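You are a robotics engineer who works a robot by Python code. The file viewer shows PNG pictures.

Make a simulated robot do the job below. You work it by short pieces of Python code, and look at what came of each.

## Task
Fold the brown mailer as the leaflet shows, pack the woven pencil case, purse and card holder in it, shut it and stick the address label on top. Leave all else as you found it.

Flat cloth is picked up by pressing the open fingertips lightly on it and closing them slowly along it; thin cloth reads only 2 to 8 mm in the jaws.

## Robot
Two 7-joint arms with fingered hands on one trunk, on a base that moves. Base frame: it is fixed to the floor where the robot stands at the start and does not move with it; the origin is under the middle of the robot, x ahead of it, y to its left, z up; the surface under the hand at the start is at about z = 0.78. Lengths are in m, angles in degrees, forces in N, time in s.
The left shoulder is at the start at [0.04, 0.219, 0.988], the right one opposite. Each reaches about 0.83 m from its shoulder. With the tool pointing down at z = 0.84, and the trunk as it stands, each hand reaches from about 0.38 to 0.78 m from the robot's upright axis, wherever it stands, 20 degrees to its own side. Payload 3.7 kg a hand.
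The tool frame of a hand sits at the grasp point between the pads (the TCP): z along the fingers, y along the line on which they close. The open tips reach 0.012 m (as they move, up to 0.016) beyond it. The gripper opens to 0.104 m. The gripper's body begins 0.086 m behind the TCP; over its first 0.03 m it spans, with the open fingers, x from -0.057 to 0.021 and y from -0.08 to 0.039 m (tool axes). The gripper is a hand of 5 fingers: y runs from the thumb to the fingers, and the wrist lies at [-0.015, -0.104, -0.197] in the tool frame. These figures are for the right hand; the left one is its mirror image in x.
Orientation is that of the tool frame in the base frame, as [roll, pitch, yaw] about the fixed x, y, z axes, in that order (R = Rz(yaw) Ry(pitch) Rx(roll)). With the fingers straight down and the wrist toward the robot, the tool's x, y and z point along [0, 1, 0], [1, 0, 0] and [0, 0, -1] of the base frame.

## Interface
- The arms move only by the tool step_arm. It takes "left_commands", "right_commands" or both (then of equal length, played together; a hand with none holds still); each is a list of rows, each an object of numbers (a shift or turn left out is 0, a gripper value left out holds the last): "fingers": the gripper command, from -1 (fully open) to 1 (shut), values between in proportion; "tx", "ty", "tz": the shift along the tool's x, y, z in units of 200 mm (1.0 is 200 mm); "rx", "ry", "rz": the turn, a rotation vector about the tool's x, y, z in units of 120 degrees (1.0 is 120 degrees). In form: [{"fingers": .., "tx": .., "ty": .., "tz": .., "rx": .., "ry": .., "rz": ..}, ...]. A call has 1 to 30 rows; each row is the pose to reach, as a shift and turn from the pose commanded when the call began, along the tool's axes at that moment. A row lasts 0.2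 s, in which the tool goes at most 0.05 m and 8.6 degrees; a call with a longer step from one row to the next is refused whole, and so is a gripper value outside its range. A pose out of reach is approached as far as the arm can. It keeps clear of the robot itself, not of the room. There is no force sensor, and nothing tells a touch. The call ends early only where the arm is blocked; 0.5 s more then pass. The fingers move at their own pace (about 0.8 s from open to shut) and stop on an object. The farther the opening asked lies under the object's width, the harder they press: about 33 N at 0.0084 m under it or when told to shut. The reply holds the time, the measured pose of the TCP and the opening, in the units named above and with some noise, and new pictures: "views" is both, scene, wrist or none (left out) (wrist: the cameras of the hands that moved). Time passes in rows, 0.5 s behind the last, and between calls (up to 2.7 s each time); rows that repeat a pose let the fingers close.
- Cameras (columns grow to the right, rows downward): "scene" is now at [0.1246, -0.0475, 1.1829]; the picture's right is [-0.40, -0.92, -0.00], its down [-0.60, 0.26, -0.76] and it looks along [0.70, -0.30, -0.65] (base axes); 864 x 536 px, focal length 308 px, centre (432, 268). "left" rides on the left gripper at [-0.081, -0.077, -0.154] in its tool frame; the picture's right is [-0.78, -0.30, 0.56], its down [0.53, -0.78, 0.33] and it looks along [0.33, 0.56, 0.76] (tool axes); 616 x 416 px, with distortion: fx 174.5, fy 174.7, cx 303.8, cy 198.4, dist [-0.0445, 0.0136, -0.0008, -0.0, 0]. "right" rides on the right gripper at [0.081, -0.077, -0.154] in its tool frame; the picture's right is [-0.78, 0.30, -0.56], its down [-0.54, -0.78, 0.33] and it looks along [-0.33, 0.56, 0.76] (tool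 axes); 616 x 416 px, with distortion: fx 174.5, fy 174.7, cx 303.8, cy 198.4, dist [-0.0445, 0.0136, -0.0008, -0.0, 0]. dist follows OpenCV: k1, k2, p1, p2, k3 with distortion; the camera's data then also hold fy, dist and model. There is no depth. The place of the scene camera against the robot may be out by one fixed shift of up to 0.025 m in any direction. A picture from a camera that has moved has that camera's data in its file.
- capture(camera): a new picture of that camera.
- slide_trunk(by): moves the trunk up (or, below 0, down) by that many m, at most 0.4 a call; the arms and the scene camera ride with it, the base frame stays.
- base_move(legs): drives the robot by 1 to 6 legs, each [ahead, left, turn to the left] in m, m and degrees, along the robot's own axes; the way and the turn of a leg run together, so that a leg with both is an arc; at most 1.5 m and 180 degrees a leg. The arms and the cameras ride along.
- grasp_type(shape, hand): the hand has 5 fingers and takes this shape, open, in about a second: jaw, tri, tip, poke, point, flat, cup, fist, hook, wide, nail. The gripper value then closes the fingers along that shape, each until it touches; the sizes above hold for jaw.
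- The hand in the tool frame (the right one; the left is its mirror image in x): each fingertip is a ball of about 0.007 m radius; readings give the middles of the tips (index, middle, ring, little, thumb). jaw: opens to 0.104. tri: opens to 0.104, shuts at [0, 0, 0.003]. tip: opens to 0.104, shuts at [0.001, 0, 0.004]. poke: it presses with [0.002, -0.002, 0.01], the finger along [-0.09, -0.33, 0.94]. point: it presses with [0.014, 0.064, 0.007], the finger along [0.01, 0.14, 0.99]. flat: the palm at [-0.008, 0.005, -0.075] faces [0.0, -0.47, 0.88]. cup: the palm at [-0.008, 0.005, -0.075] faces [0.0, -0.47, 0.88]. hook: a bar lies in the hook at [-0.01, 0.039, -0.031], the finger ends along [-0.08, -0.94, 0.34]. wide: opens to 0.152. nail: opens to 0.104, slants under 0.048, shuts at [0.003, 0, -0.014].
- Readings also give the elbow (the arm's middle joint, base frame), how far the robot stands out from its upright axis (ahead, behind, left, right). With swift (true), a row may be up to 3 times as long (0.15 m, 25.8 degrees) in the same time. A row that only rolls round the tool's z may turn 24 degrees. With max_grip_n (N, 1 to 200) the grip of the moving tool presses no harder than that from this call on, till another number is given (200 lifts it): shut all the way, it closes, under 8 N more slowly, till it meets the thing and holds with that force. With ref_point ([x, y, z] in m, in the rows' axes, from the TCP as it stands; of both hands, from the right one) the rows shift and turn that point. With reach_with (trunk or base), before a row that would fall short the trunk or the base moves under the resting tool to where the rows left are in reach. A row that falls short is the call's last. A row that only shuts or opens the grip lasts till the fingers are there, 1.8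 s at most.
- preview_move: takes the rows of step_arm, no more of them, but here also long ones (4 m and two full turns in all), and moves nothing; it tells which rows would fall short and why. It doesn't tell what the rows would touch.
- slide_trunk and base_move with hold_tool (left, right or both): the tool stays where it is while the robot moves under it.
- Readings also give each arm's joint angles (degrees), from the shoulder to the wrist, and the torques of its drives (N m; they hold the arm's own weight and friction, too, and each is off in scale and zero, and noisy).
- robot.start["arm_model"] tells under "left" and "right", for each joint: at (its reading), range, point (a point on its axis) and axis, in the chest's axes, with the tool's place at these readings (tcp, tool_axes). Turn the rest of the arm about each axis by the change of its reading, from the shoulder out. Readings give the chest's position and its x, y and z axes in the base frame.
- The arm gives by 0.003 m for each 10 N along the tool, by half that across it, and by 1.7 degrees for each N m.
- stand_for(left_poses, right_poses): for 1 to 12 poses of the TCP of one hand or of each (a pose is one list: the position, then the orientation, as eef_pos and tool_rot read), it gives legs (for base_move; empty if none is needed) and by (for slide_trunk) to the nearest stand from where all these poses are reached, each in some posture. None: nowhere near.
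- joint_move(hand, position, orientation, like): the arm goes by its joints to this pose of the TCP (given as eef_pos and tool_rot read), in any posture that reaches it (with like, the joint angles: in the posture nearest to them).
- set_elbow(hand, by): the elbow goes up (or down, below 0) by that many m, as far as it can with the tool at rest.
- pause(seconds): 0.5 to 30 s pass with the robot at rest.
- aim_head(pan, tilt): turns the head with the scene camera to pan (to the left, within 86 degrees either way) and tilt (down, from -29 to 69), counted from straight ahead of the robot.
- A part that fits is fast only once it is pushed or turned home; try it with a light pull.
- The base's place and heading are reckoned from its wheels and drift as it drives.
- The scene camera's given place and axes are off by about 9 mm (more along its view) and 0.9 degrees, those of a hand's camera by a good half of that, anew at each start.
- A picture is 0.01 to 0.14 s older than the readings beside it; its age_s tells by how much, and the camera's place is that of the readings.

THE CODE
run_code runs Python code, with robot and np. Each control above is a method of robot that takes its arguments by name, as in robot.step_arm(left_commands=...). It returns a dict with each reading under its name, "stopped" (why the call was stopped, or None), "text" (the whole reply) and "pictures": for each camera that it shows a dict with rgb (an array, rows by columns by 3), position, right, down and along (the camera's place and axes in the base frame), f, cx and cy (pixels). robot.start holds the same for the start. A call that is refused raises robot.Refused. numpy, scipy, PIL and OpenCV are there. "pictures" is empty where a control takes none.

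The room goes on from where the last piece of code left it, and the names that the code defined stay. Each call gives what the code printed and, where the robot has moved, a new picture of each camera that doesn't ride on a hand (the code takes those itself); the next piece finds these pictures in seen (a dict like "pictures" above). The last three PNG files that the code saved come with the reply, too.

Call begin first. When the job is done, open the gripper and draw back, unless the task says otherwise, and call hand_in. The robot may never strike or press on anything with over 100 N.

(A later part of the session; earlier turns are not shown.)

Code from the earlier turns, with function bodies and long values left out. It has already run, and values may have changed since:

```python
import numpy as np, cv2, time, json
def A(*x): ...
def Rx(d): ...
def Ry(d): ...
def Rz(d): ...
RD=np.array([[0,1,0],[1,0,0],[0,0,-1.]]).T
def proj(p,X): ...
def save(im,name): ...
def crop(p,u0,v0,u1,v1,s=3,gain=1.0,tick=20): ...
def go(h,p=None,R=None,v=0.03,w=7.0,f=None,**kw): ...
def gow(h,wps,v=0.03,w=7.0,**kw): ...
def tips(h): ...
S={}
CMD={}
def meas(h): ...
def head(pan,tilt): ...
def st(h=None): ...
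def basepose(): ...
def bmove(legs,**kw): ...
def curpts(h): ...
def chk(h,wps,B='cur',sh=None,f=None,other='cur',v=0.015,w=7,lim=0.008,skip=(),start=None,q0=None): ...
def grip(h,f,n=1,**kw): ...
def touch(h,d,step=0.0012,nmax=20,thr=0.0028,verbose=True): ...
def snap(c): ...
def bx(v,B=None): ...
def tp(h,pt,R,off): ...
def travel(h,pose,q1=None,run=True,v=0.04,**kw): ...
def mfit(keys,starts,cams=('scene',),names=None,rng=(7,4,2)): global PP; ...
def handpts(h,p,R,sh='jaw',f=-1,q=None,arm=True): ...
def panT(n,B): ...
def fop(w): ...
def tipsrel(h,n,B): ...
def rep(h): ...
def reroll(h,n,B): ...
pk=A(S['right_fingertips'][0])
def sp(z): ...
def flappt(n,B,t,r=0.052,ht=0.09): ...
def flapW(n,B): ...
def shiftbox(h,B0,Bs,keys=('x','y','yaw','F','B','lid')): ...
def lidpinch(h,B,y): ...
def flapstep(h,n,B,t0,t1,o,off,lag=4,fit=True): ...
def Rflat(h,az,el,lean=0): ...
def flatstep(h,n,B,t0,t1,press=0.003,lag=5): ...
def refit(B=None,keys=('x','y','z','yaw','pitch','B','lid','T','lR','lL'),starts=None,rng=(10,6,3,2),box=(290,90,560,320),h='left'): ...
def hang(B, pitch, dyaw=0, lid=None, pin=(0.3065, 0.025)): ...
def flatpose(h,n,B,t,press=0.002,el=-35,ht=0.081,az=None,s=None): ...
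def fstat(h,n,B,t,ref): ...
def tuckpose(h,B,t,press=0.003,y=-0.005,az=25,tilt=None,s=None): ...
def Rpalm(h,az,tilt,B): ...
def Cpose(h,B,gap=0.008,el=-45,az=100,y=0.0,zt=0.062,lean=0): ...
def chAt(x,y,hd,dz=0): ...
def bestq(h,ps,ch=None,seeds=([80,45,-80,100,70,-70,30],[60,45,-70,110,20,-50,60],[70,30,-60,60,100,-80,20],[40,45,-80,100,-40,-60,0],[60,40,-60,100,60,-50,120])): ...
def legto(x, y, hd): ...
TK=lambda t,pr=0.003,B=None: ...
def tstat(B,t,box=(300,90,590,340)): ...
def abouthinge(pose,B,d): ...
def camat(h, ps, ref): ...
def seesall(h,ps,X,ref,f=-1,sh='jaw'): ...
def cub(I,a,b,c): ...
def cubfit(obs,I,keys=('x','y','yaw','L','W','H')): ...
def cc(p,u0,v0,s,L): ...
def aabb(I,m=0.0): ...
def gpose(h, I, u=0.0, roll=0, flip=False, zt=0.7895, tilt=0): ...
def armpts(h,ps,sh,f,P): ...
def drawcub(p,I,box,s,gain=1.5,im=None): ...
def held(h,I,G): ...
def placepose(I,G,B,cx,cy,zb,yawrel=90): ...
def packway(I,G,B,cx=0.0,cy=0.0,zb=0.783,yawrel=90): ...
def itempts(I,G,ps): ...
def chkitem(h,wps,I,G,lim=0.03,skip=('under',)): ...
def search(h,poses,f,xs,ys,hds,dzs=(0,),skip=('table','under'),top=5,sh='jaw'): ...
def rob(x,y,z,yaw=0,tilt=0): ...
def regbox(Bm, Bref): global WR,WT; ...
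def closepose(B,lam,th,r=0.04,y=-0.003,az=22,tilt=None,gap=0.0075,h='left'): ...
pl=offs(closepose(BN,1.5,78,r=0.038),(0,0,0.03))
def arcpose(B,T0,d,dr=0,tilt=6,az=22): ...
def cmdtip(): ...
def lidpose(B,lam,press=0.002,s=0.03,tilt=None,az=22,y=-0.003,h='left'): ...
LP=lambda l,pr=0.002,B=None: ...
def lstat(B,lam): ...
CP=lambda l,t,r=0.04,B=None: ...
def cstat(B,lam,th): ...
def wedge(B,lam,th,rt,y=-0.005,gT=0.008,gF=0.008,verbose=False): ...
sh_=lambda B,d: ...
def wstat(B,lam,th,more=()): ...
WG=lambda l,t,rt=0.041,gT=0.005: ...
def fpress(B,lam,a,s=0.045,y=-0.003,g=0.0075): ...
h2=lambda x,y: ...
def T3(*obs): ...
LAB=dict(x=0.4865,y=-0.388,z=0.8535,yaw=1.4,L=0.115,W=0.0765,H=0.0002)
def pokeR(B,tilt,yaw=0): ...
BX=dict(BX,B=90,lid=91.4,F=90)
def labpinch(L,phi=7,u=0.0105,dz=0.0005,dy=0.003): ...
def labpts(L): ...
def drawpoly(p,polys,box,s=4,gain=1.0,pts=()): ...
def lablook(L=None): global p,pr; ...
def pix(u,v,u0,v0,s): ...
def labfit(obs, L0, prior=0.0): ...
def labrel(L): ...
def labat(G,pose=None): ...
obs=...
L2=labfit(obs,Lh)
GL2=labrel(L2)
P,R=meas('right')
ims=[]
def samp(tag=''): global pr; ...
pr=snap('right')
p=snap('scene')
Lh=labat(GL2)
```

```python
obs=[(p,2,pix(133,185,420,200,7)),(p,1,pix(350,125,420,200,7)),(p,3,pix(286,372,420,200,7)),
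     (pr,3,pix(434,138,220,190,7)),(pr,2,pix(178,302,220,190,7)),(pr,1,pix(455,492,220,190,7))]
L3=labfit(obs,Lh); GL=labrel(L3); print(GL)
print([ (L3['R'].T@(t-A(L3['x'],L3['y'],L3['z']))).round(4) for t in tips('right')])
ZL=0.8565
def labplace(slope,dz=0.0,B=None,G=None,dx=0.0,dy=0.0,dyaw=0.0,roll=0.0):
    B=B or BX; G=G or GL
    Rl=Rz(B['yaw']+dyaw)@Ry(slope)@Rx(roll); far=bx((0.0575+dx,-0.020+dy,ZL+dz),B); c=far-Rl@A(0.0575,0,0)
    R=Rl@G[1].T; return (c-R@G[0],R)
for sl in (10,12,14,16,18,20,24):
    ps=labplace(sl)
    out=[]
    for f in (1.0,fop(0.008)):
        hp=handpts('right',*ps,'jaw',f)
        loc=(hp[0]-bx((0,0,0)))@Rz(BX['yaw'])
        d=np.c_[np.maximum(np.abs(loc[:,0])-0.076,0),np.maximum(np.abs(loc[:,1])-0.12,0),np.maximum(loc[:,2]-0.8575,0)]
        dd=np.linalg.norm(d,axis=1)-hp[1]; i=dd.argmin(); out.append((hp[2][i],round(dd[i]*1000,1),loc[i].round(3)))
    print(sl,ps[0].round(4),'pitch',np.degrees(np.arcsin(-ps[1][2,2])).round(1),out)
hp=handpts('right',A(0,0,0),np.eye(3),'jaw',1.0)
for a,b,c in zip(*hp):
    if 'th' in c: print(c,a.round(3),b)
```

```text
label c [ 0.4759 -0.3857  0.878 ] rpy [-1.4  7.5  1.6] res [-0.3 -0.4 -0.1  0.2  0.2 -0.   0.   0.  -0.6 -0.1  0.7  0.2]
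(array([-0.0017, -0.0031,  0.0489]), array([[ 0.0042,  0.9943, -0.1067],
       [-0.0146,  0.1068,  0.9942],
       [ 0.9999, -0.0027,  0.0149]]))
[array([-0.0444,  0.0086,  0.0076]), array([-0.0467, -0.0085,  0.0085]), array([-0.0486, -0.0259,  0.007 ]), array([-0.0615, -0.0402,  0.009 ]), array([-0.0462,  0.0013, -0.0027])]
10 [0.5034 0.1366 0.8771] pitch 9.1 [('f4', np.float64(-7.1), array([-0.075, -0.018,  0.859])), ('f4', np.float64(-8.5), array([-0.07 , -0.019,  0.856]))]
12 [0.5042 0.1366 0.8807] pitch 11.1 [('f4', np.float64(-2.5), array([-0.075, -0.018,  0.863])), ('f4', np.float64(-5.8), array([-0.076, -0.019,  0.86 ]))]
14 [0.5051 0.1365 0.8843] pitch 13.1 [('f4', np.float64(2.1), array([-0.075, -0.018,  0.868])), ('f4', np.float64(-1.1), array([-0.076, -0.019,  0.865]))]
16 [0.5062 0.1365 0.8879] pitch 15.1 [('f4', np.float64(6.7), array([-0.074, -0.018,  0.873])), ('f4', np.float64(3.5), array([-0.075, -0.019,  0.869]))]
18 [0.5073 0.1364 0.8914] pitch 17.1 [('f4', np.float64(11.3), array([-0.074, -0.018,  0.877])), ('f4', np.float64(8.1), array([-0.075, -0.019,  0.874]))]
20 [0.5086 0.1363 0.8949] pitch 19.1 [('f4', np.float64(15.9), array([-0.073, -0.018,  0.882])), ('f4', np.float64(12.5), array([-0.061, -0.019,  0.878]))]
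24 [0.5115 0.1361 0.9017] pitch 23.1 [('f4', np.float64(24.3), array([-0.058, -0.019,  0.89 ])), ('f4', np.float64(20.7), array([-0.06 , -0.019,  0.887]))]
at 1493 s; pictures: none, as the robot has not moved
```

```python
def Rl_(az,tilt): return Rz(az)@Ry(-tilt)@RD
psR=labplace(16)
sdR=([47,59,-103,99,-85,-86,136],[29,55,-74,94,-94,-71,138],[50,45,-90,100,-70,-60,130])
sdL=([11,50,-26,130,-20,-41,66],[60,45,-70,90,20,-50,60],[80,45,-80,100,70,-70,30],[50,30,-60,70,0,-40,40])
tipL=bx((0.045,-0.02,0.868))
for bxy in [(-0.06,0.22),(-0.06,0.28),(-0.06,0.34),(0.0,0.22),(0.0,0.28),(0.0,0.34),(0.04,0.30)]:
    ch=chAt(bxy[0],bxy[1],0)
    q,c,P=bestq('right',psR,ch,sdR); print(bxy,'R',q.round(),round(c,1))
    for az,tl_ in [(-40,20),(-65,20),(-65,35)]:
        ps=tp('left',tipL,Rl_(az,tl_),pk); q,c,P=bestq('left',ps,ch,sdL); print('    L',az,tl_,q.round(),round(c,1),'wr',P[5].round(2),'el',P[3].round(2))
```

```text
(-0.06, 0.22) R [ 35.  28. -72.  98. -74. -68.  98.] 0.3
    L -40 20 [ 72.   8. -75.  62.  52. -37.  19.] 0.0 wr [0.48 0.25 1.02] el [0.28 0.47 1.02]
    L -65 20 [ 73.   2. -66.  38. 100. -45. -49.] 1.0 wr [0.54 0.29 1.02] el [0.28 0.43 1.03]
    L -65 35 [ 61.   4. -48.  45. 100. -42. -63.] 2.8 wr [0.53 0.32 0.97] el [0.26 0.45 0.97]
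(-0.06, 0.28) R [ 35.  38. -72. 102. -73. -67. 105.] 0.3
    L -40 20 [ 74.  -2. -77.  52.  51. -35.  21.] 0.2 wr [0.48 0.25 1.02] el [0.28 0.47 1.03]
    L -65 20 [ 76. -12. -62.  20. 101. -45. -55.] 26.0 wr [0.54 0.29 1.02] el [0.28 0.42 1.05]
    L -65 35 [ 64.  -5. -50.  35. 101. -38. -66.] 3.5 wr [0.53 0.32 0.97] el [0.27 0.46 0.99]
(-0.06, 0.34) R [ 36.  47. -72. 103. -73. -65. 113.] 0.3
    L -40 20 [ 76. -16. -78.  33.  56. -31.  16.] 22.5 wr [0.48 0.25 1.02] el [0.27 0.46 1.04]
    L -65 20 [ 79. -21. -75.  11. 114. -38. -58.] 101.6 wr [0.52 0.29 1.02] el [0.26 0.43 1.06]
    L -65 35 [ 73. -21. -43.   8. 109. -38. -83.] 67.7 wr [0.52 0.32 0.97] el [0.26 0.44 1.04]
(0.0, 0.22) R [ 27.  31. -71. 109. -78. -71.  93.] 0.4
    L -40 20 [ 68.  15. -75.  82.  39. -44.  34.] 0.0 wr [0.48 0.25 1.02] el [0.33 0.5  1.  ]
    L -65 20 [ 71.  14. -75.  66.  90. -38. -25.] 0.0 wr [0.54 0.29 1.02] el [0.34 0.5  1.02]
    L -65 35 [ 58.  16. -61.  70.  95. -31. -43.] 1.4 wr [0.53 0.32 0.97] el [0.31 0.51 0.96]
(0.0, 0.28) R [ 28.  42. -71. 112. -77. -71. 100.] 0.4
    L -40 20 [ 70.   5. -76.  73.  37. -45.  37.] 0.2 wr [0.48 0.25 1.02] el [0.34 0.51 1.  ]
    L -65 20 [ 72.   4. -75.  58.  87. -37. -23.] 0.1 wr [0.54 0.29 1.02] el [0.34 0.5  1.02]
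    L -65 35 [ 62.   8. -66.  64.  93. -26. -39.] 0.9 wr [0.53 0.32 0.97] el [0.32 0.53 0.97]
(0.0, 0.34) R [ 28.  52. -72. 114. -76. -71. 109.] 0.3
    L -40 20 [ 72.  -6. -80.  61.  37. -42.  40.] 2.8 wr [0.48 0.25 1.02] el [0.34 0.51 1.02]
    L -65 20 [ 74.  -7. -75.  45.  88. -36. -26.] 4.8 wr [0.54 0.29 1.02] el [0.34 0.5  1.03]
    L -65 35 [ 64.  -2. -69.  54.  93. -24. -39.] 2.1 wr [0.53 0.32 0.97] el [0.33 0.53 0.98]
(0.04, 0.3) R [ 22.  47. -71. 119. -80. -73. 100.] 0.4
    L -40 20 [ 68.   4. -77.  80.  30. -50.  44.] 0.2 wr [0.48 0.25 1.02] el [0.37 0.52 0.99]
    L -65 20 [ 70.   5. -75.  69.  73. -38.  -8.] 0.0 wr [0.54 0.29 1.02] el [0.38 0.53 1.01]
    L -65 35 [ 68.  12. -82.  74.  81. -16. -13.] 10.3 wr [0.53 0.32 0.97] el [0.37 0.57 0.99]
at 1493 s; pictures: none, as the robot has not moved
```

```python
go('right',A(0.435,-0.36,0.935),v=0.012)
for h in ('left','right'):
    hp=curpts(h); i=(hp[0][:,2]-hp[1]).argmin(); print(h,'lowest',hp[2][i],hp[0][i].round(3),hp[1][i])
    m=hp[0][:,0]+hp[1]>0.33; print('  lowest beyond x .33',(hp[0][m,2]-hp[1][m]).min().round(3))
```

```text
left lowest upper [-0.002  0.345  0.907] 0.06
  lowest beyond x .33 0.935
right lowest fore [ 0.225 -0.392  0.858] 0.047
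  lowest beyond x .33 0.899
at 1494 s; pictures: scene
```

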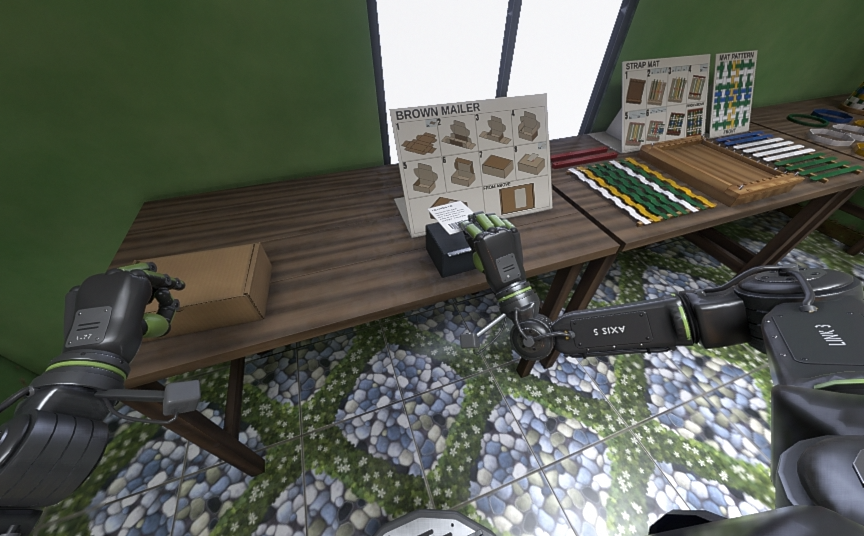

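```python
bmove([legto(-0.02,0.24,0.0)])
head(-10,45)
print(basepose()[0]); st()
B1=refit(BX,keys=('x','y','yaw'),box=(330,150,580,330))
print(B1['x'],B1['y'],B1['yaw'])
pr=PP['right']; p=PP['scene']; Lh=labat(GL)
save(np.hstack([drawpoly(p,[labpts(Lh)],(380,140,620,300),3),drawpoly(pr,[labpts(Lh)],(220,170,370,290),4)]),'b')
```

```text
base [-0.0308  0.2407  0.    ] 0.4771189845079284
[-0.0308  0.2408  0.    ]
left p [0.4931 0.4583 0.9527] err [-0.1 -0.6  0. ] deg 0.1 w 0.0 poke q [ 12  50 -26 130 -20 -41  66] el [0.07 0.7  0.91]
right p [ 0.5042 -0.0006  0.9343] err [-0.1 -0.4 -0.1] deg 0.1 w 0.0002 jaw q [ 54  61 -98 110 -78 -77 126] el [ 0.15 -0.24  1.01]
mfit {'x': 0.5519, 'y': 0.1576, 'yaw': -4.6} scores [0.77]
0.5519366657745084 0.1575926143958727 -4.642476589887643
at 1498 s; pictures: scene, a.png, b.png
```

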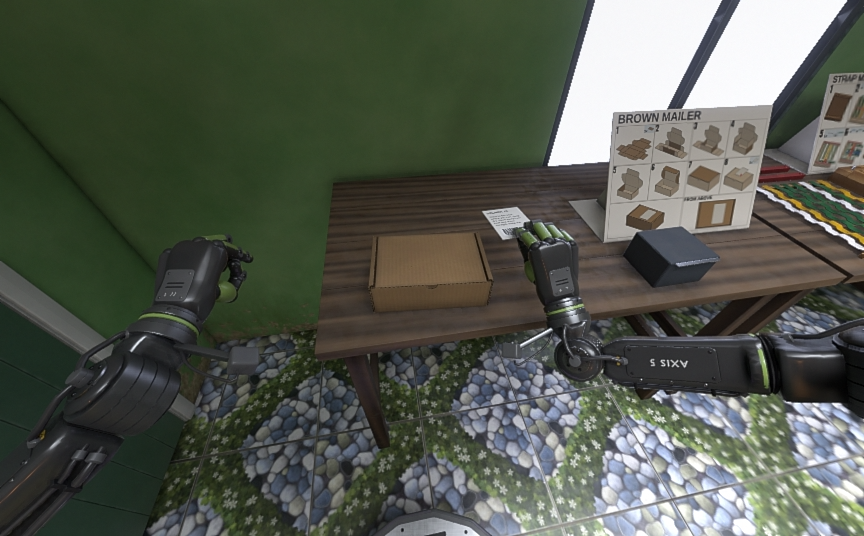

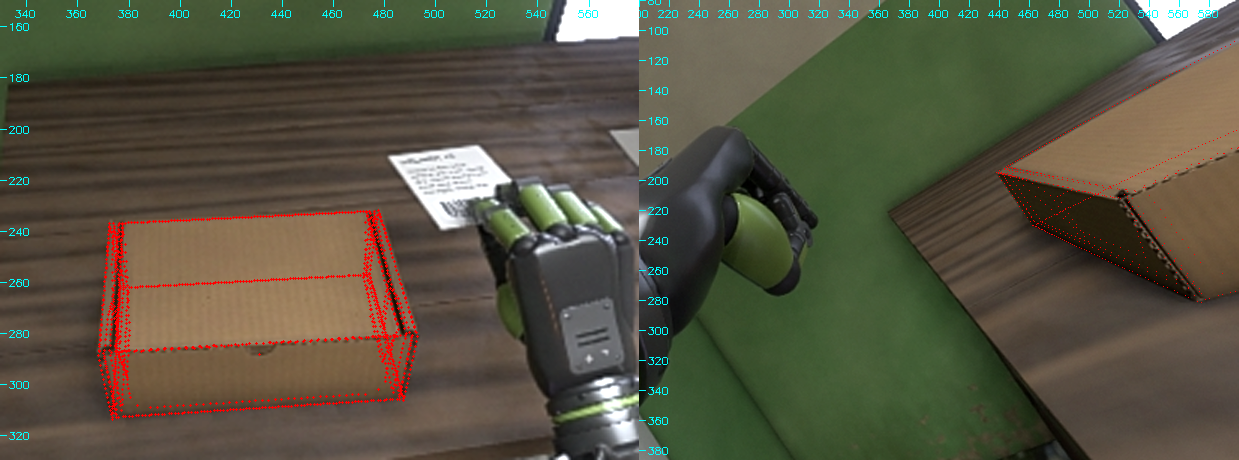

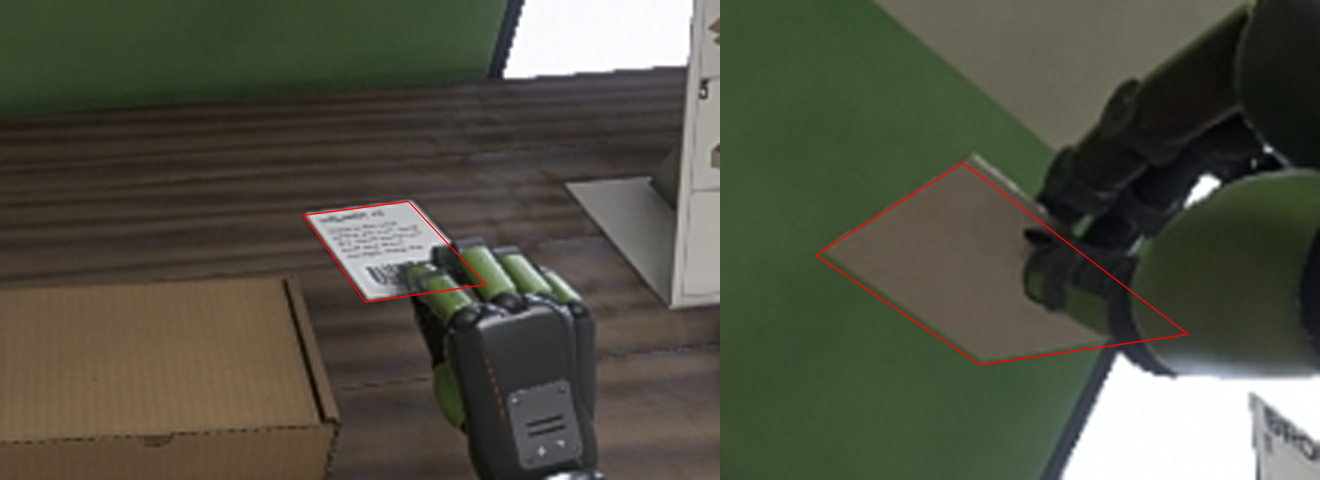

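```python
BX=B1
ps=labplace(16,dz=0.015)
wps=[(A(ps[0][0],0.06,0.93),ps[1]),ps]
print(chk('right',wps))
gow('right',wps,v=0.015)
st('right')
tipH=bx((0.05,0.03,0.93)); psL=tp('left',tipH,Rl_(-55,25),pk)
qL,c,P=bestq('left',psL,None,sdL); print(qL.round(),c)
w=travel('left',psL,q1=qL,run=False)
print(chk('left',w))
pr=snap('right'); p=snap('scene'); Lh=labat(GL)
LT=dict(LAB,x=bx((0,-0.02,0))[0],y=bx((0,-0.02,0))[1],z=ZL,yaw=BX['yaw'])
save(np.hstack([drawpoly(p,[labpts(Lh),labpts(LT)],(360,190,540,330),4),drawpoly(pr,[labpts(Lh)],(200,170,370,310),4)]),'b')
```

```text
r [0.506 0.06  0.93 ] m27  
r [0.506 0.143 0.903] m28  
[ 13.9422  24.2729 -47.8822 108.8346 -83.5328 -52.1343  89.0407]
right p [0.5059 0.1425 0.902 ] err [-0.5 -0.9 -0.9] deg 0.2 w 0.0002 jaw q [ 51  35 -95 109 -63 -87 100] el [ 0.22 -0.14  0.94]
[ 77.  18. -75.  71.  83. -34.  -9.] 0.02456428195361091
jplan cost 2.1 worst 0.019
l [0.514 0.427 0.943] m15  
l [0.529 0.391 0.942] m21  
l [0.539 0.354 0.942] m26  
l [0.545 0.318 0.936] m29  
l [0.55  0.286 0.928] m32  
l [0.556 0.263 0.92 ] m37  
l [0.565 0.25  0.916] m42  
l [0.578 0.245 0.921] m47  
l [0.593 0.241 0.935] m50  
l [0.604 0.231 0.946] m46  
l [0.608 0.211 0.944] m42  
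l [0.605 0.187 0.932] m37  
[ 67.6865  14.851  -58.7488  71.1144  72.0698 -43.8709 -12.8089]
at 1501 s; pictures: scene, b.png
```

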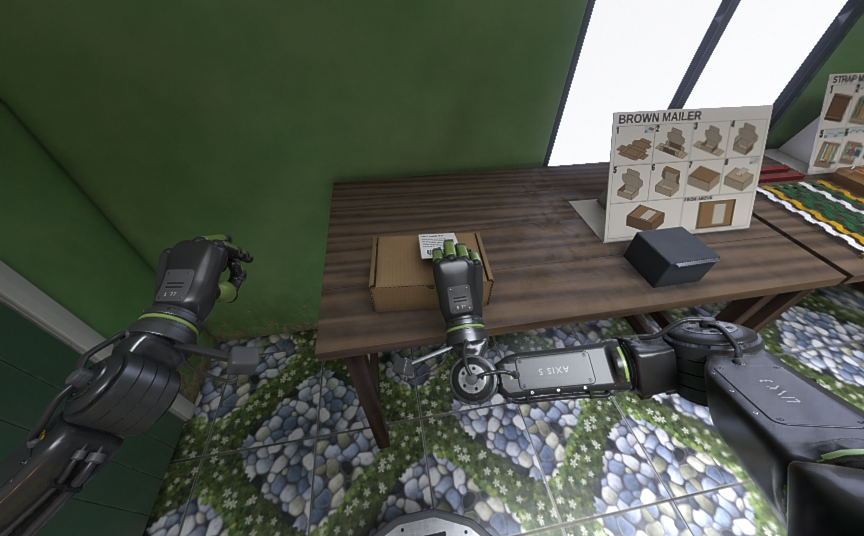

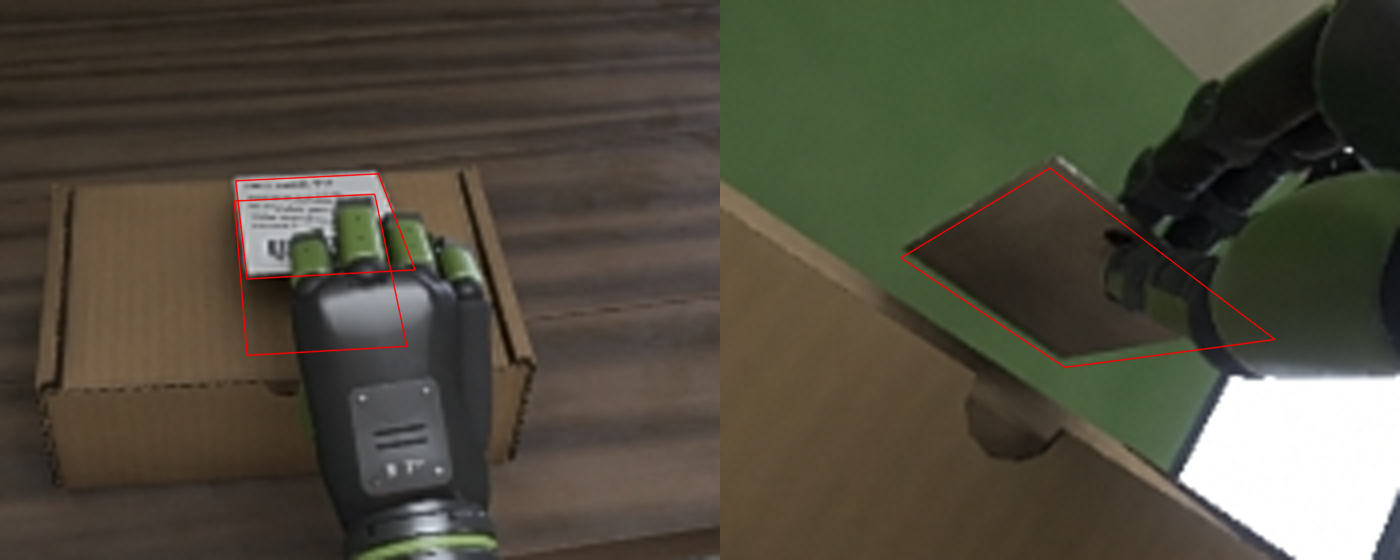

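```python
travel('left',psL,q1=qL)
st()
def look3(L=None,extra=()):
    global p,pl,pr
    p=snap('scene'); pl=snap('left'); pr=snap('right'); L=L or labat(GL)
    u,v=np.array(proj(pl,A(L['x'],L['y'],L['z']))).ravel()[:2]; u=int(np.clip(u,70,546)); v=int(np.clip(v,55,361))
    global LB; LB=(u-70,v-55,u+70,v+55)
    save(np.hstack([drawpoly(p,[labpts(L)]+list(extra),(380,200,520,310),5),drawpoly(pl,[labpts(L)]+list(extra),LB,5)]),'b')
    save(np.hstack([pl['rgb'],pr['rgb']]),'a')
look3()
```

```text
jplan cost 2.1 worst 0.019
left p [0.6055 0.1883 0.9322] err [0.4 1.6 0.2] deg 0.2 w 0.0 poke q [ 89  20 -98  72 101 -20 -11] el [0.31 0.56 1.11]
right p [0.5058 0.1423 0.9027] err [-0.5 -1.1 -0.2] deg 0.2 w 0.0002 jaw q [ 51  35 -95 108 -64 -87 100] el [ 0.22 -0.14  0.94]
at 1506 s; pictures: scene, b.png, a.png
```

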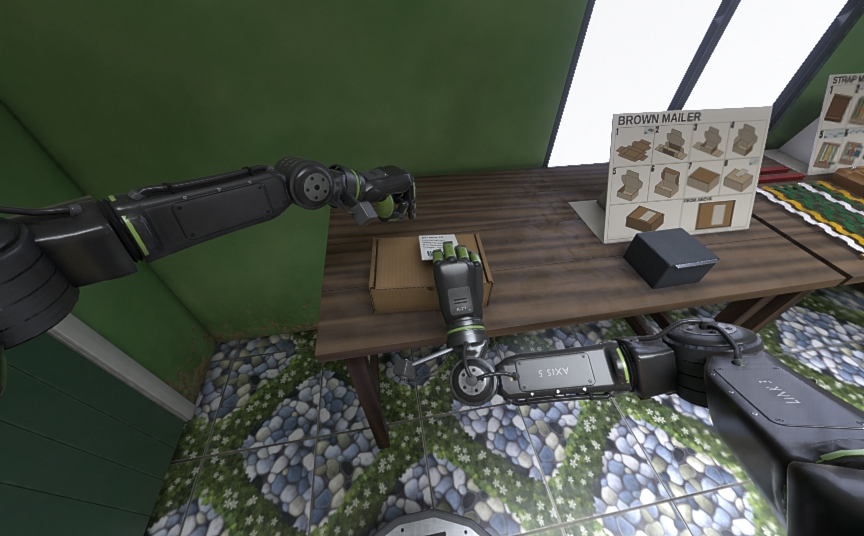

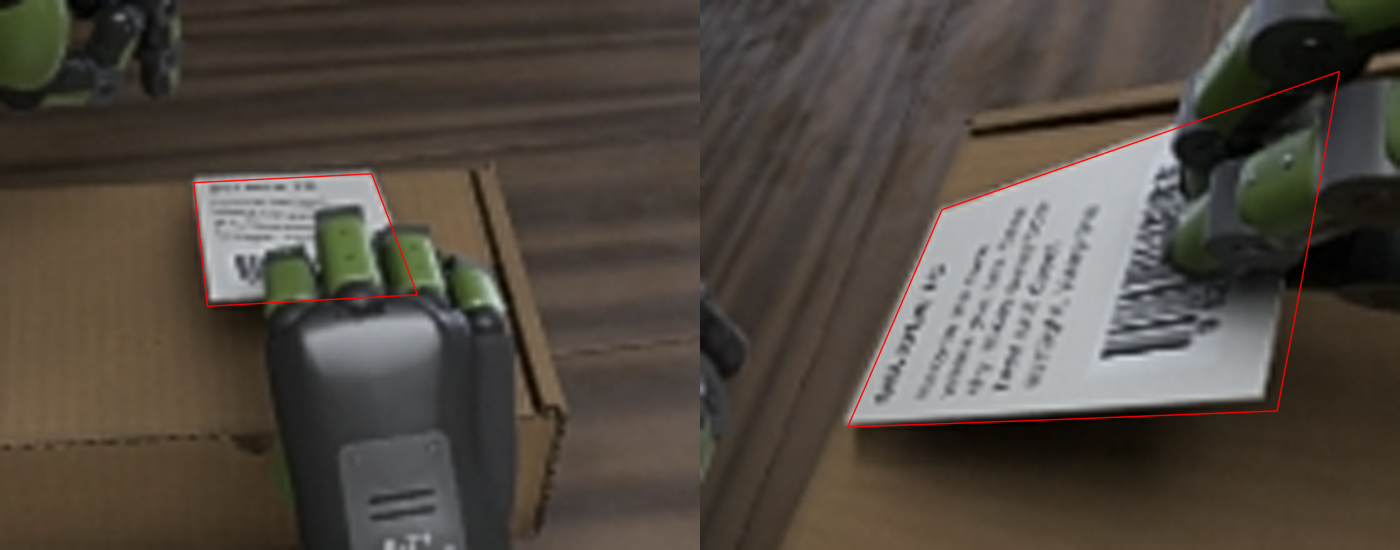

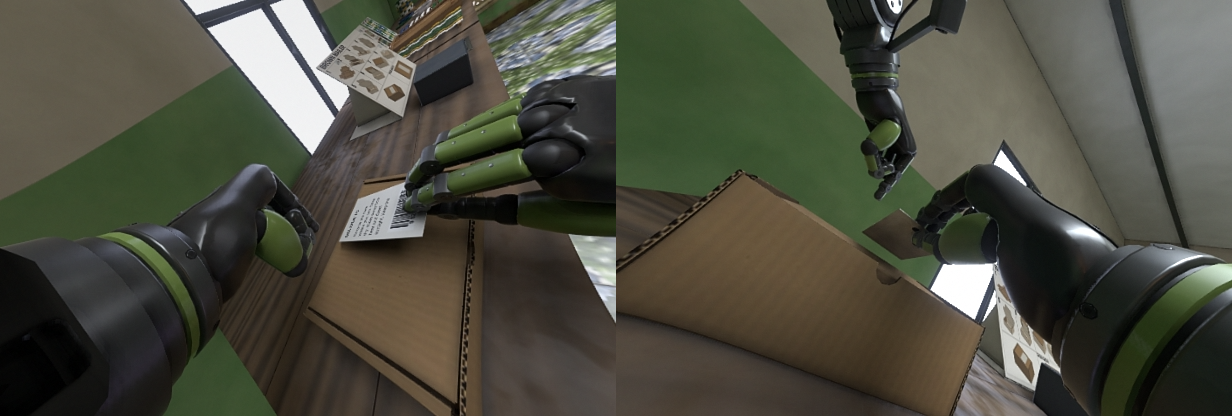

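```python
obs=[(p,2,pix(192,178,380,200,5)),(p,1,pix(373,171,380,200,5)),(p,3,pix(208,300,380,200,5)),
     (pl,2,pix(147,421,LB[0],LB[1],5)),(pl,1,pix(240,207,LB[0],LB[1],5)),(pl,3,pix(565,397,LB[0],LB[1],5))]
L4=labfit(obs,labat(GL)); 
B2=refit(BX,keys=('x','y','yaw'),box=(330,150,580,330))
def inbox(P,B=None): B=B or BX; return ((np.array(P)-bx((0,0,0),B))@Rz(B['yaw'])).round(4)
print(inbox(labpts(L4),B2))
print([ (L4['R'].T@(t-A(L4['x'],L4['y'],L4['z']))).round(4) for t in tips('right')])
```

```text
label c [0.5525 0.1357 0.8888] rpy [ 0.1 16.9 -4.7] res [ 0.5  0.3 -0.1  0.1  0.1 -0.3 -0.4  0.3  0.  -0.1  0.1  0.1]
mfit {'x': 0.5533, 'y': 0.157, 'yaw': -5.0} scores [0.83]
[[-0.0537 -0.0599  0.9054]
 [ 0.0563 -0.0592  0.872 ]
 [ 0.0559  0.0173  0.8722]
 [-0.0541  0.0166  0.9056]]
[array([-0.0446,  0.0092,  0.0051]), array([-0.0467, -0.0068,  0.0058]), array([-0.0487, -0.025 ,  0.005 ]), array([-0.0617, -0.0395,  0.0065]), array([-0.0463,  0.0019, -0.0052])]
at 1506 s; pictures: a.png
```

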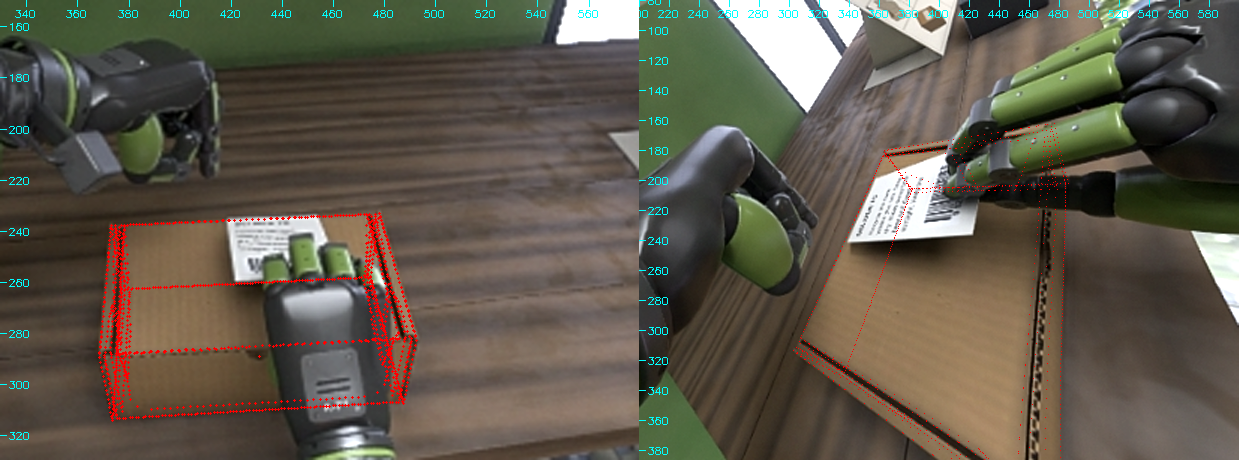

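```python
BX=B2; GL=labrel(L4); ZL=0.8575
ps=labplace(16,dz=0.0005)
RL=Rl_(-55,25)
wl=[tp('left',bx((0.048,-0.02,0.905)),RL,pk),tp('left',bx((0.048,-0.02,0.880)),RL,pk)]
print(chk('right',[ps]))
go('right',*ps,v=0.004)
print(chk('left',wl))
gow('left',wl,v=0.012)
st(); print(inbox(tips('left')))
look3()
```

```text
r [0.507 0.144 0.887] m37  F:f4/5
[ 22.2787  29.4993 -61.4353 105.1275 -81.9131 -63.8905  95.1774]
l [0.6   0.136 0.907] m32  
l [0.6   0.136 0.882] m32  
[ 66.2736   9.1102 -66.4963  65.4621  69.2075 -34.9941  -9.9463]
left p [0.5991 0.1382 0.8804] err [-1.1  2.1 -1.6] deg 0.1 w 0.0 poke q [  86   12 -104   66   96  -13   -3] el [0.33 0.51 1.09]
right p [0.5073 0.1423 0.8896] err [ 0.4 -1.5  2.6] deg 0.4 w 0.0002 jaw q [ 49  34 -95 105 -66 -88 102] el [ 0.22 -0.13  0.94]
[[ 0.0461 -0.0168  0.8776]
 [ 0.0387  0.0083  0.9221]
 [ 0.0472  0.0237  0.9271]
 [ 0.0537  0.0361  0.9323]
 [ 0.0294 -0.0038  0.916 ]]
at 1510 s; pictures: scene, b.png, a.png
```

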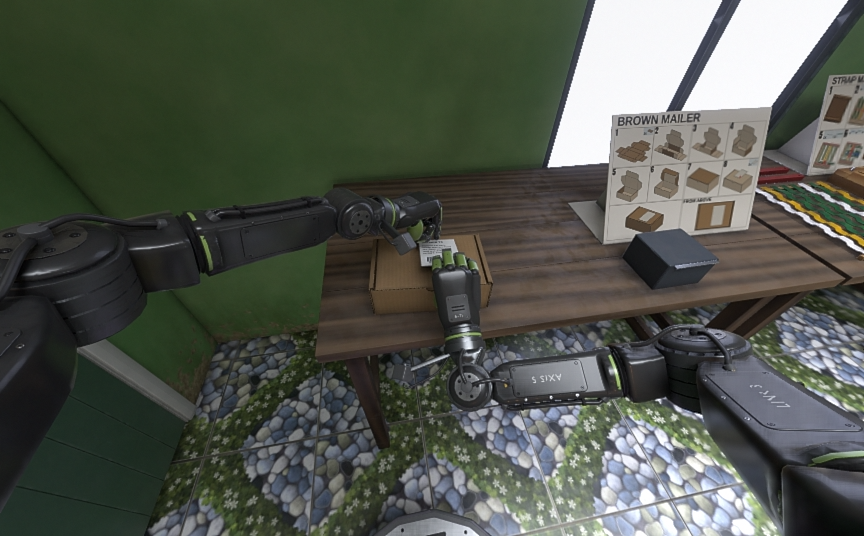

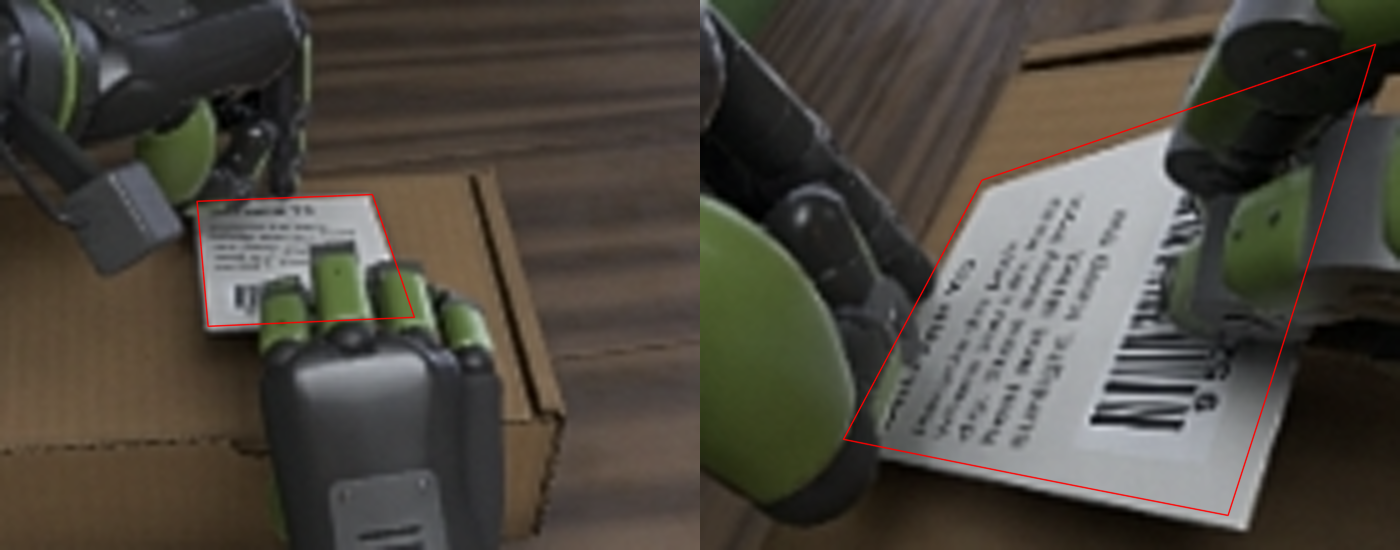

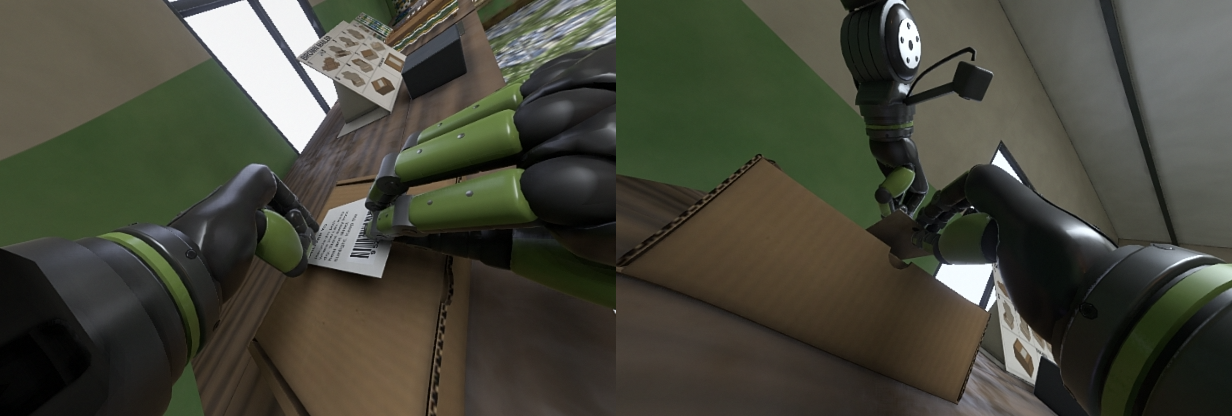

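```python
obs=[(p,2,pix(196,204,380,200,5)),(p,1,pix(374,194,380,200,5)),(p,3,pix(205,330,380,200,5)),
     (pl,1,pix(283,187,LB[0],LB[1],5)),(pl,3,pix(549,529,LB[0],LB[1],5))]
L5=labfit(obs,labat(GL)); 
B3=refit(BX,keys=('x','y','yaw'),box=(330,150,580,330),h='right')
print(inbox(labpts(L5),B3)); print(inbox(tips('right'),B3))
print([ (L5['R'].T@(t-A(L5['x'],L5['y'],L5['z']))).round(4) for t in tips('right')])
save(np.hstack([crop(pl,280,150,500,320,4,gain=1.6),crop(pr,220,170,390,340,4,gain=1.6)]),'b')
```

```text
label c [0.5528 0.136  0.8753] rpy [ 0.1 15.3 -5. ] res [-0.3  0.  -0.8  0.5  0.4  0.6  0.1 -0.6 -0.2 -0. ]
mfit {'x': 0.5519, 'y': 0.1572, 'yaw': -4.7} scores [0.78]
[[-0.053  -0.0591  0.8904]
 [ 0.0579 -0.0596  0.86  ]
 [ 0.0583  0.0169  0.8601]
 [-0.0526  0.0174  0.8906]]
[[-0.0373 -0.0121  0.8937]
 [-0.0393 -0.0281  0.8949]
 [-0.0417 -0.0463  0.8947]
 [-0.0539 -0.0607  0.8996]
 [-0.0418 -0.0193  0.8842]]
[array([-0.0435,  0.0088,  0.0072]), array([-0.0456, -0.0072,  0.0078]), array([-0.0478, -0.0254,  0.0071]), array([-0.0608, -0.0399,  0.0087]), array([-0.0453,  0.0015, -0.0031])]
at 1510 s; pictures: a.png, b.png
```

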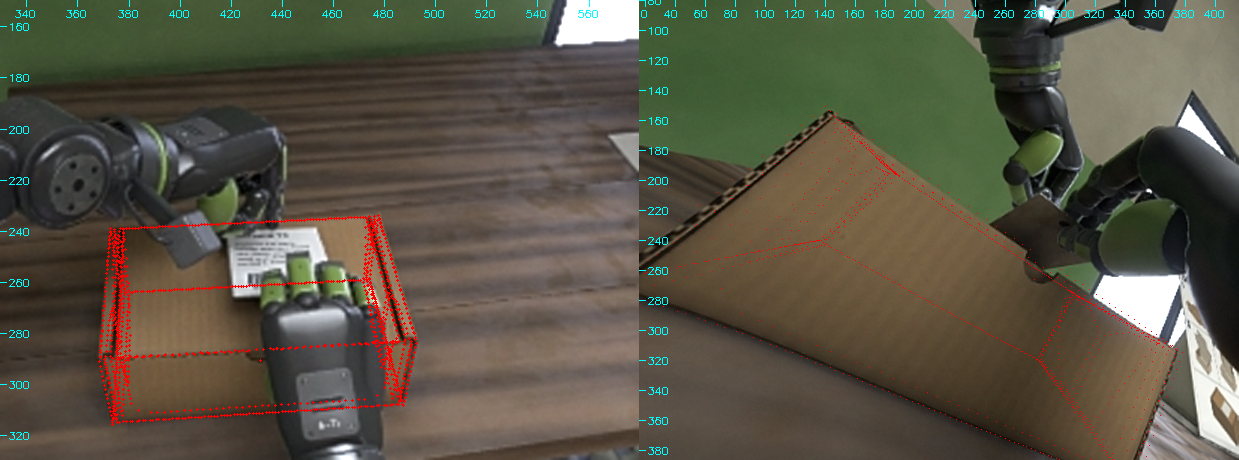

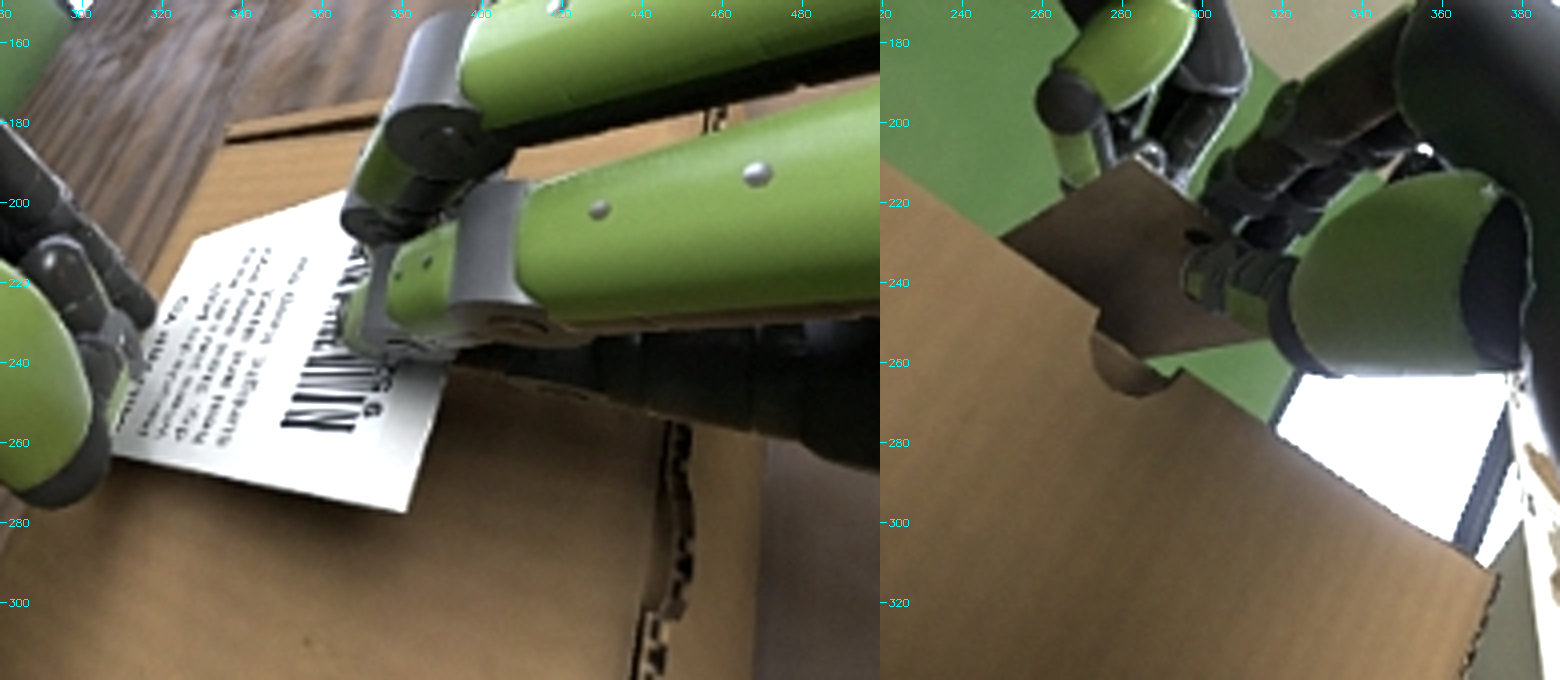

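```python
rel_=CMD['right'][0]+A(0,0,-0.004)
go('right',rel_,v=0.002)
go('left',*tp('left',bx((0.050,-0.0225,0.876)),RL,pk),v=0.004)
st(); print(inbox(tips('left')[0]))
touch('left',A(0,0,-1),step=0.001,nmax=12,thr=0.002)
st(); print(inbox(tips('left')[0]))
look3()
```

```text
left p [0.6013 0.1357 0.8767] err [-0.7  2.2 -1.3] deg 0.1 w 0.0 poke q [  85   11 -103   65   97  -13   -6] el [0.32 0.51 1.08]
right p [0.5081 0.1431 0.8834] err [ 1.2 -0.8  0.4] deg 0.3 w 0.0002 jaw q [ 49  33 -96 104 -66 -88 103] el [ 0.22 -0.13  0.93]
[ 0.0484 -0.0191  0.8739]
lag/force/finger -0.3/-1N/0.0 0.2/-1N/0.0 0.8/0N/0.0 1.8/-0N/0.0 0.7/-1N/0.0 -0.6/-1N/0.0 -0.0/-0N/0.0 0.5/-0N/0.0 1.2/0N/1.9 2.2/1N/1.9 at [0.6012 0.1348 0.8689]
tips [0.6016 0.1316 0.8661] [0.5946 0.1585 0.9106] [0.5843 0.1473 0.9045]
left p [0.6012 0.1348 0.8689] err [-0.8  1.3  0.9] deg 0.2 w 0.0 poke q [  84   11 -103   64   96  -13   -6] el [0.32 0.51 1.08]
right p [0.508  0.143  0.8833] err [ 1.1 -0.8  0.3] deg 0.4 w 0.0002 jaw q [ 49  33 -96 104 -66 -88 102] el [ 0.22 -0.13  0.93]
[ 0.0504 -0.0211  0.8661]
at 1517 s; pictures: scene, b.png, a.png
```

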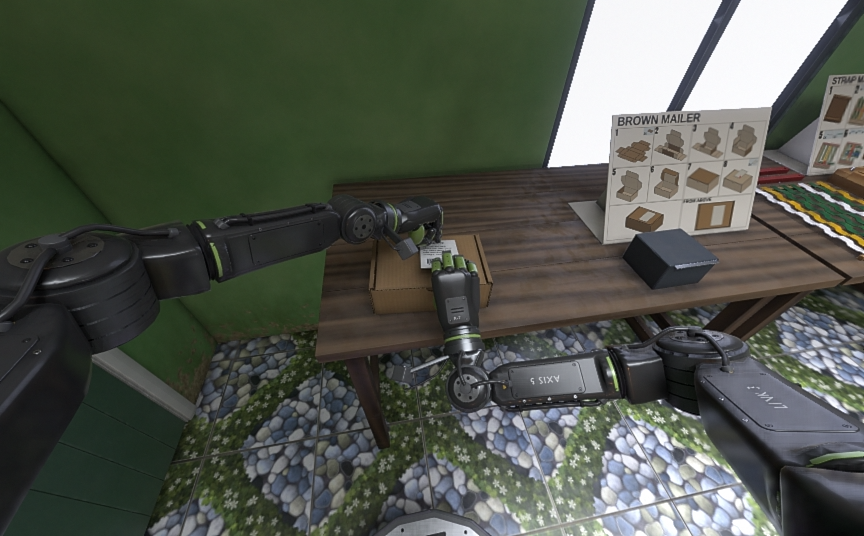

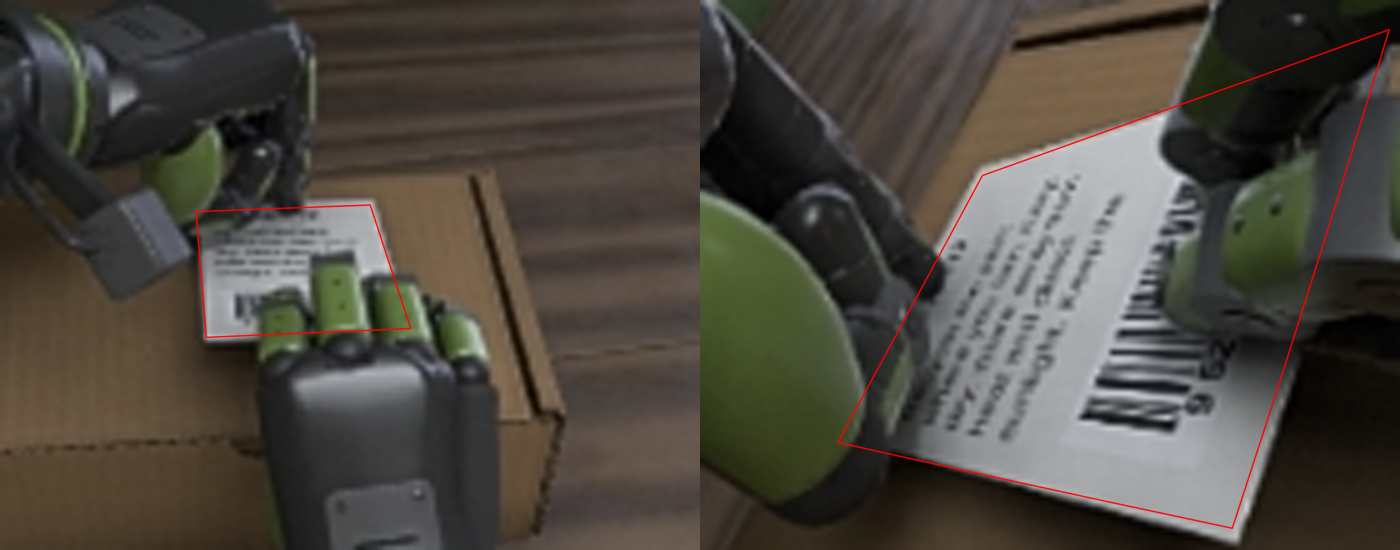

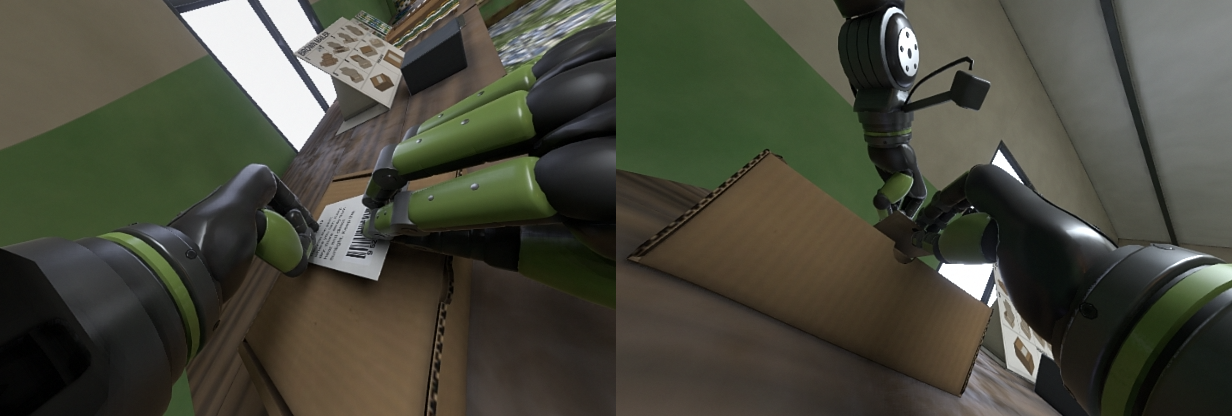

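```python
go('left',CMD['left'][0]+A(0,0,-0.0015),v=0.002)
Pr=CMD['right'][0].copy()
grip('right',fop(0.004),3)
go('right',Pr+A(0,0,0.003),v=0.002,f=fop(0.009))
grip('right',fop(0.009),2)
print(inbox(tips('right')))
look3(L5)
st()
```

```text
[[-0.0379 -0.0109  0.8962]
 [-0.0378 -0.0273  0.8972]
 [-0.0399 -0.0433  0.9007]
 [-0.0515 -0.0585  0.9074]
 [-0.0446 -0.0184  0.8742]]
left p [0.6024 0.1349 0.8697] err [0.3 1.4 3.2] deg 0.6 w 0.0 poke q [  84   11 -102   64   97  -13   -7] el [0.33 0.51 1.08]
right p [0.5074 0.1436 0.8862] err [ 0.5 -0.3  0.2] deg 0.2 w 0.0075 jaw q [ 49  34 -95 104 -66 -88 102] el [ 0.22 -0.13  0.94]
at 1521 s; pictures: scene, b.png, a.png
```

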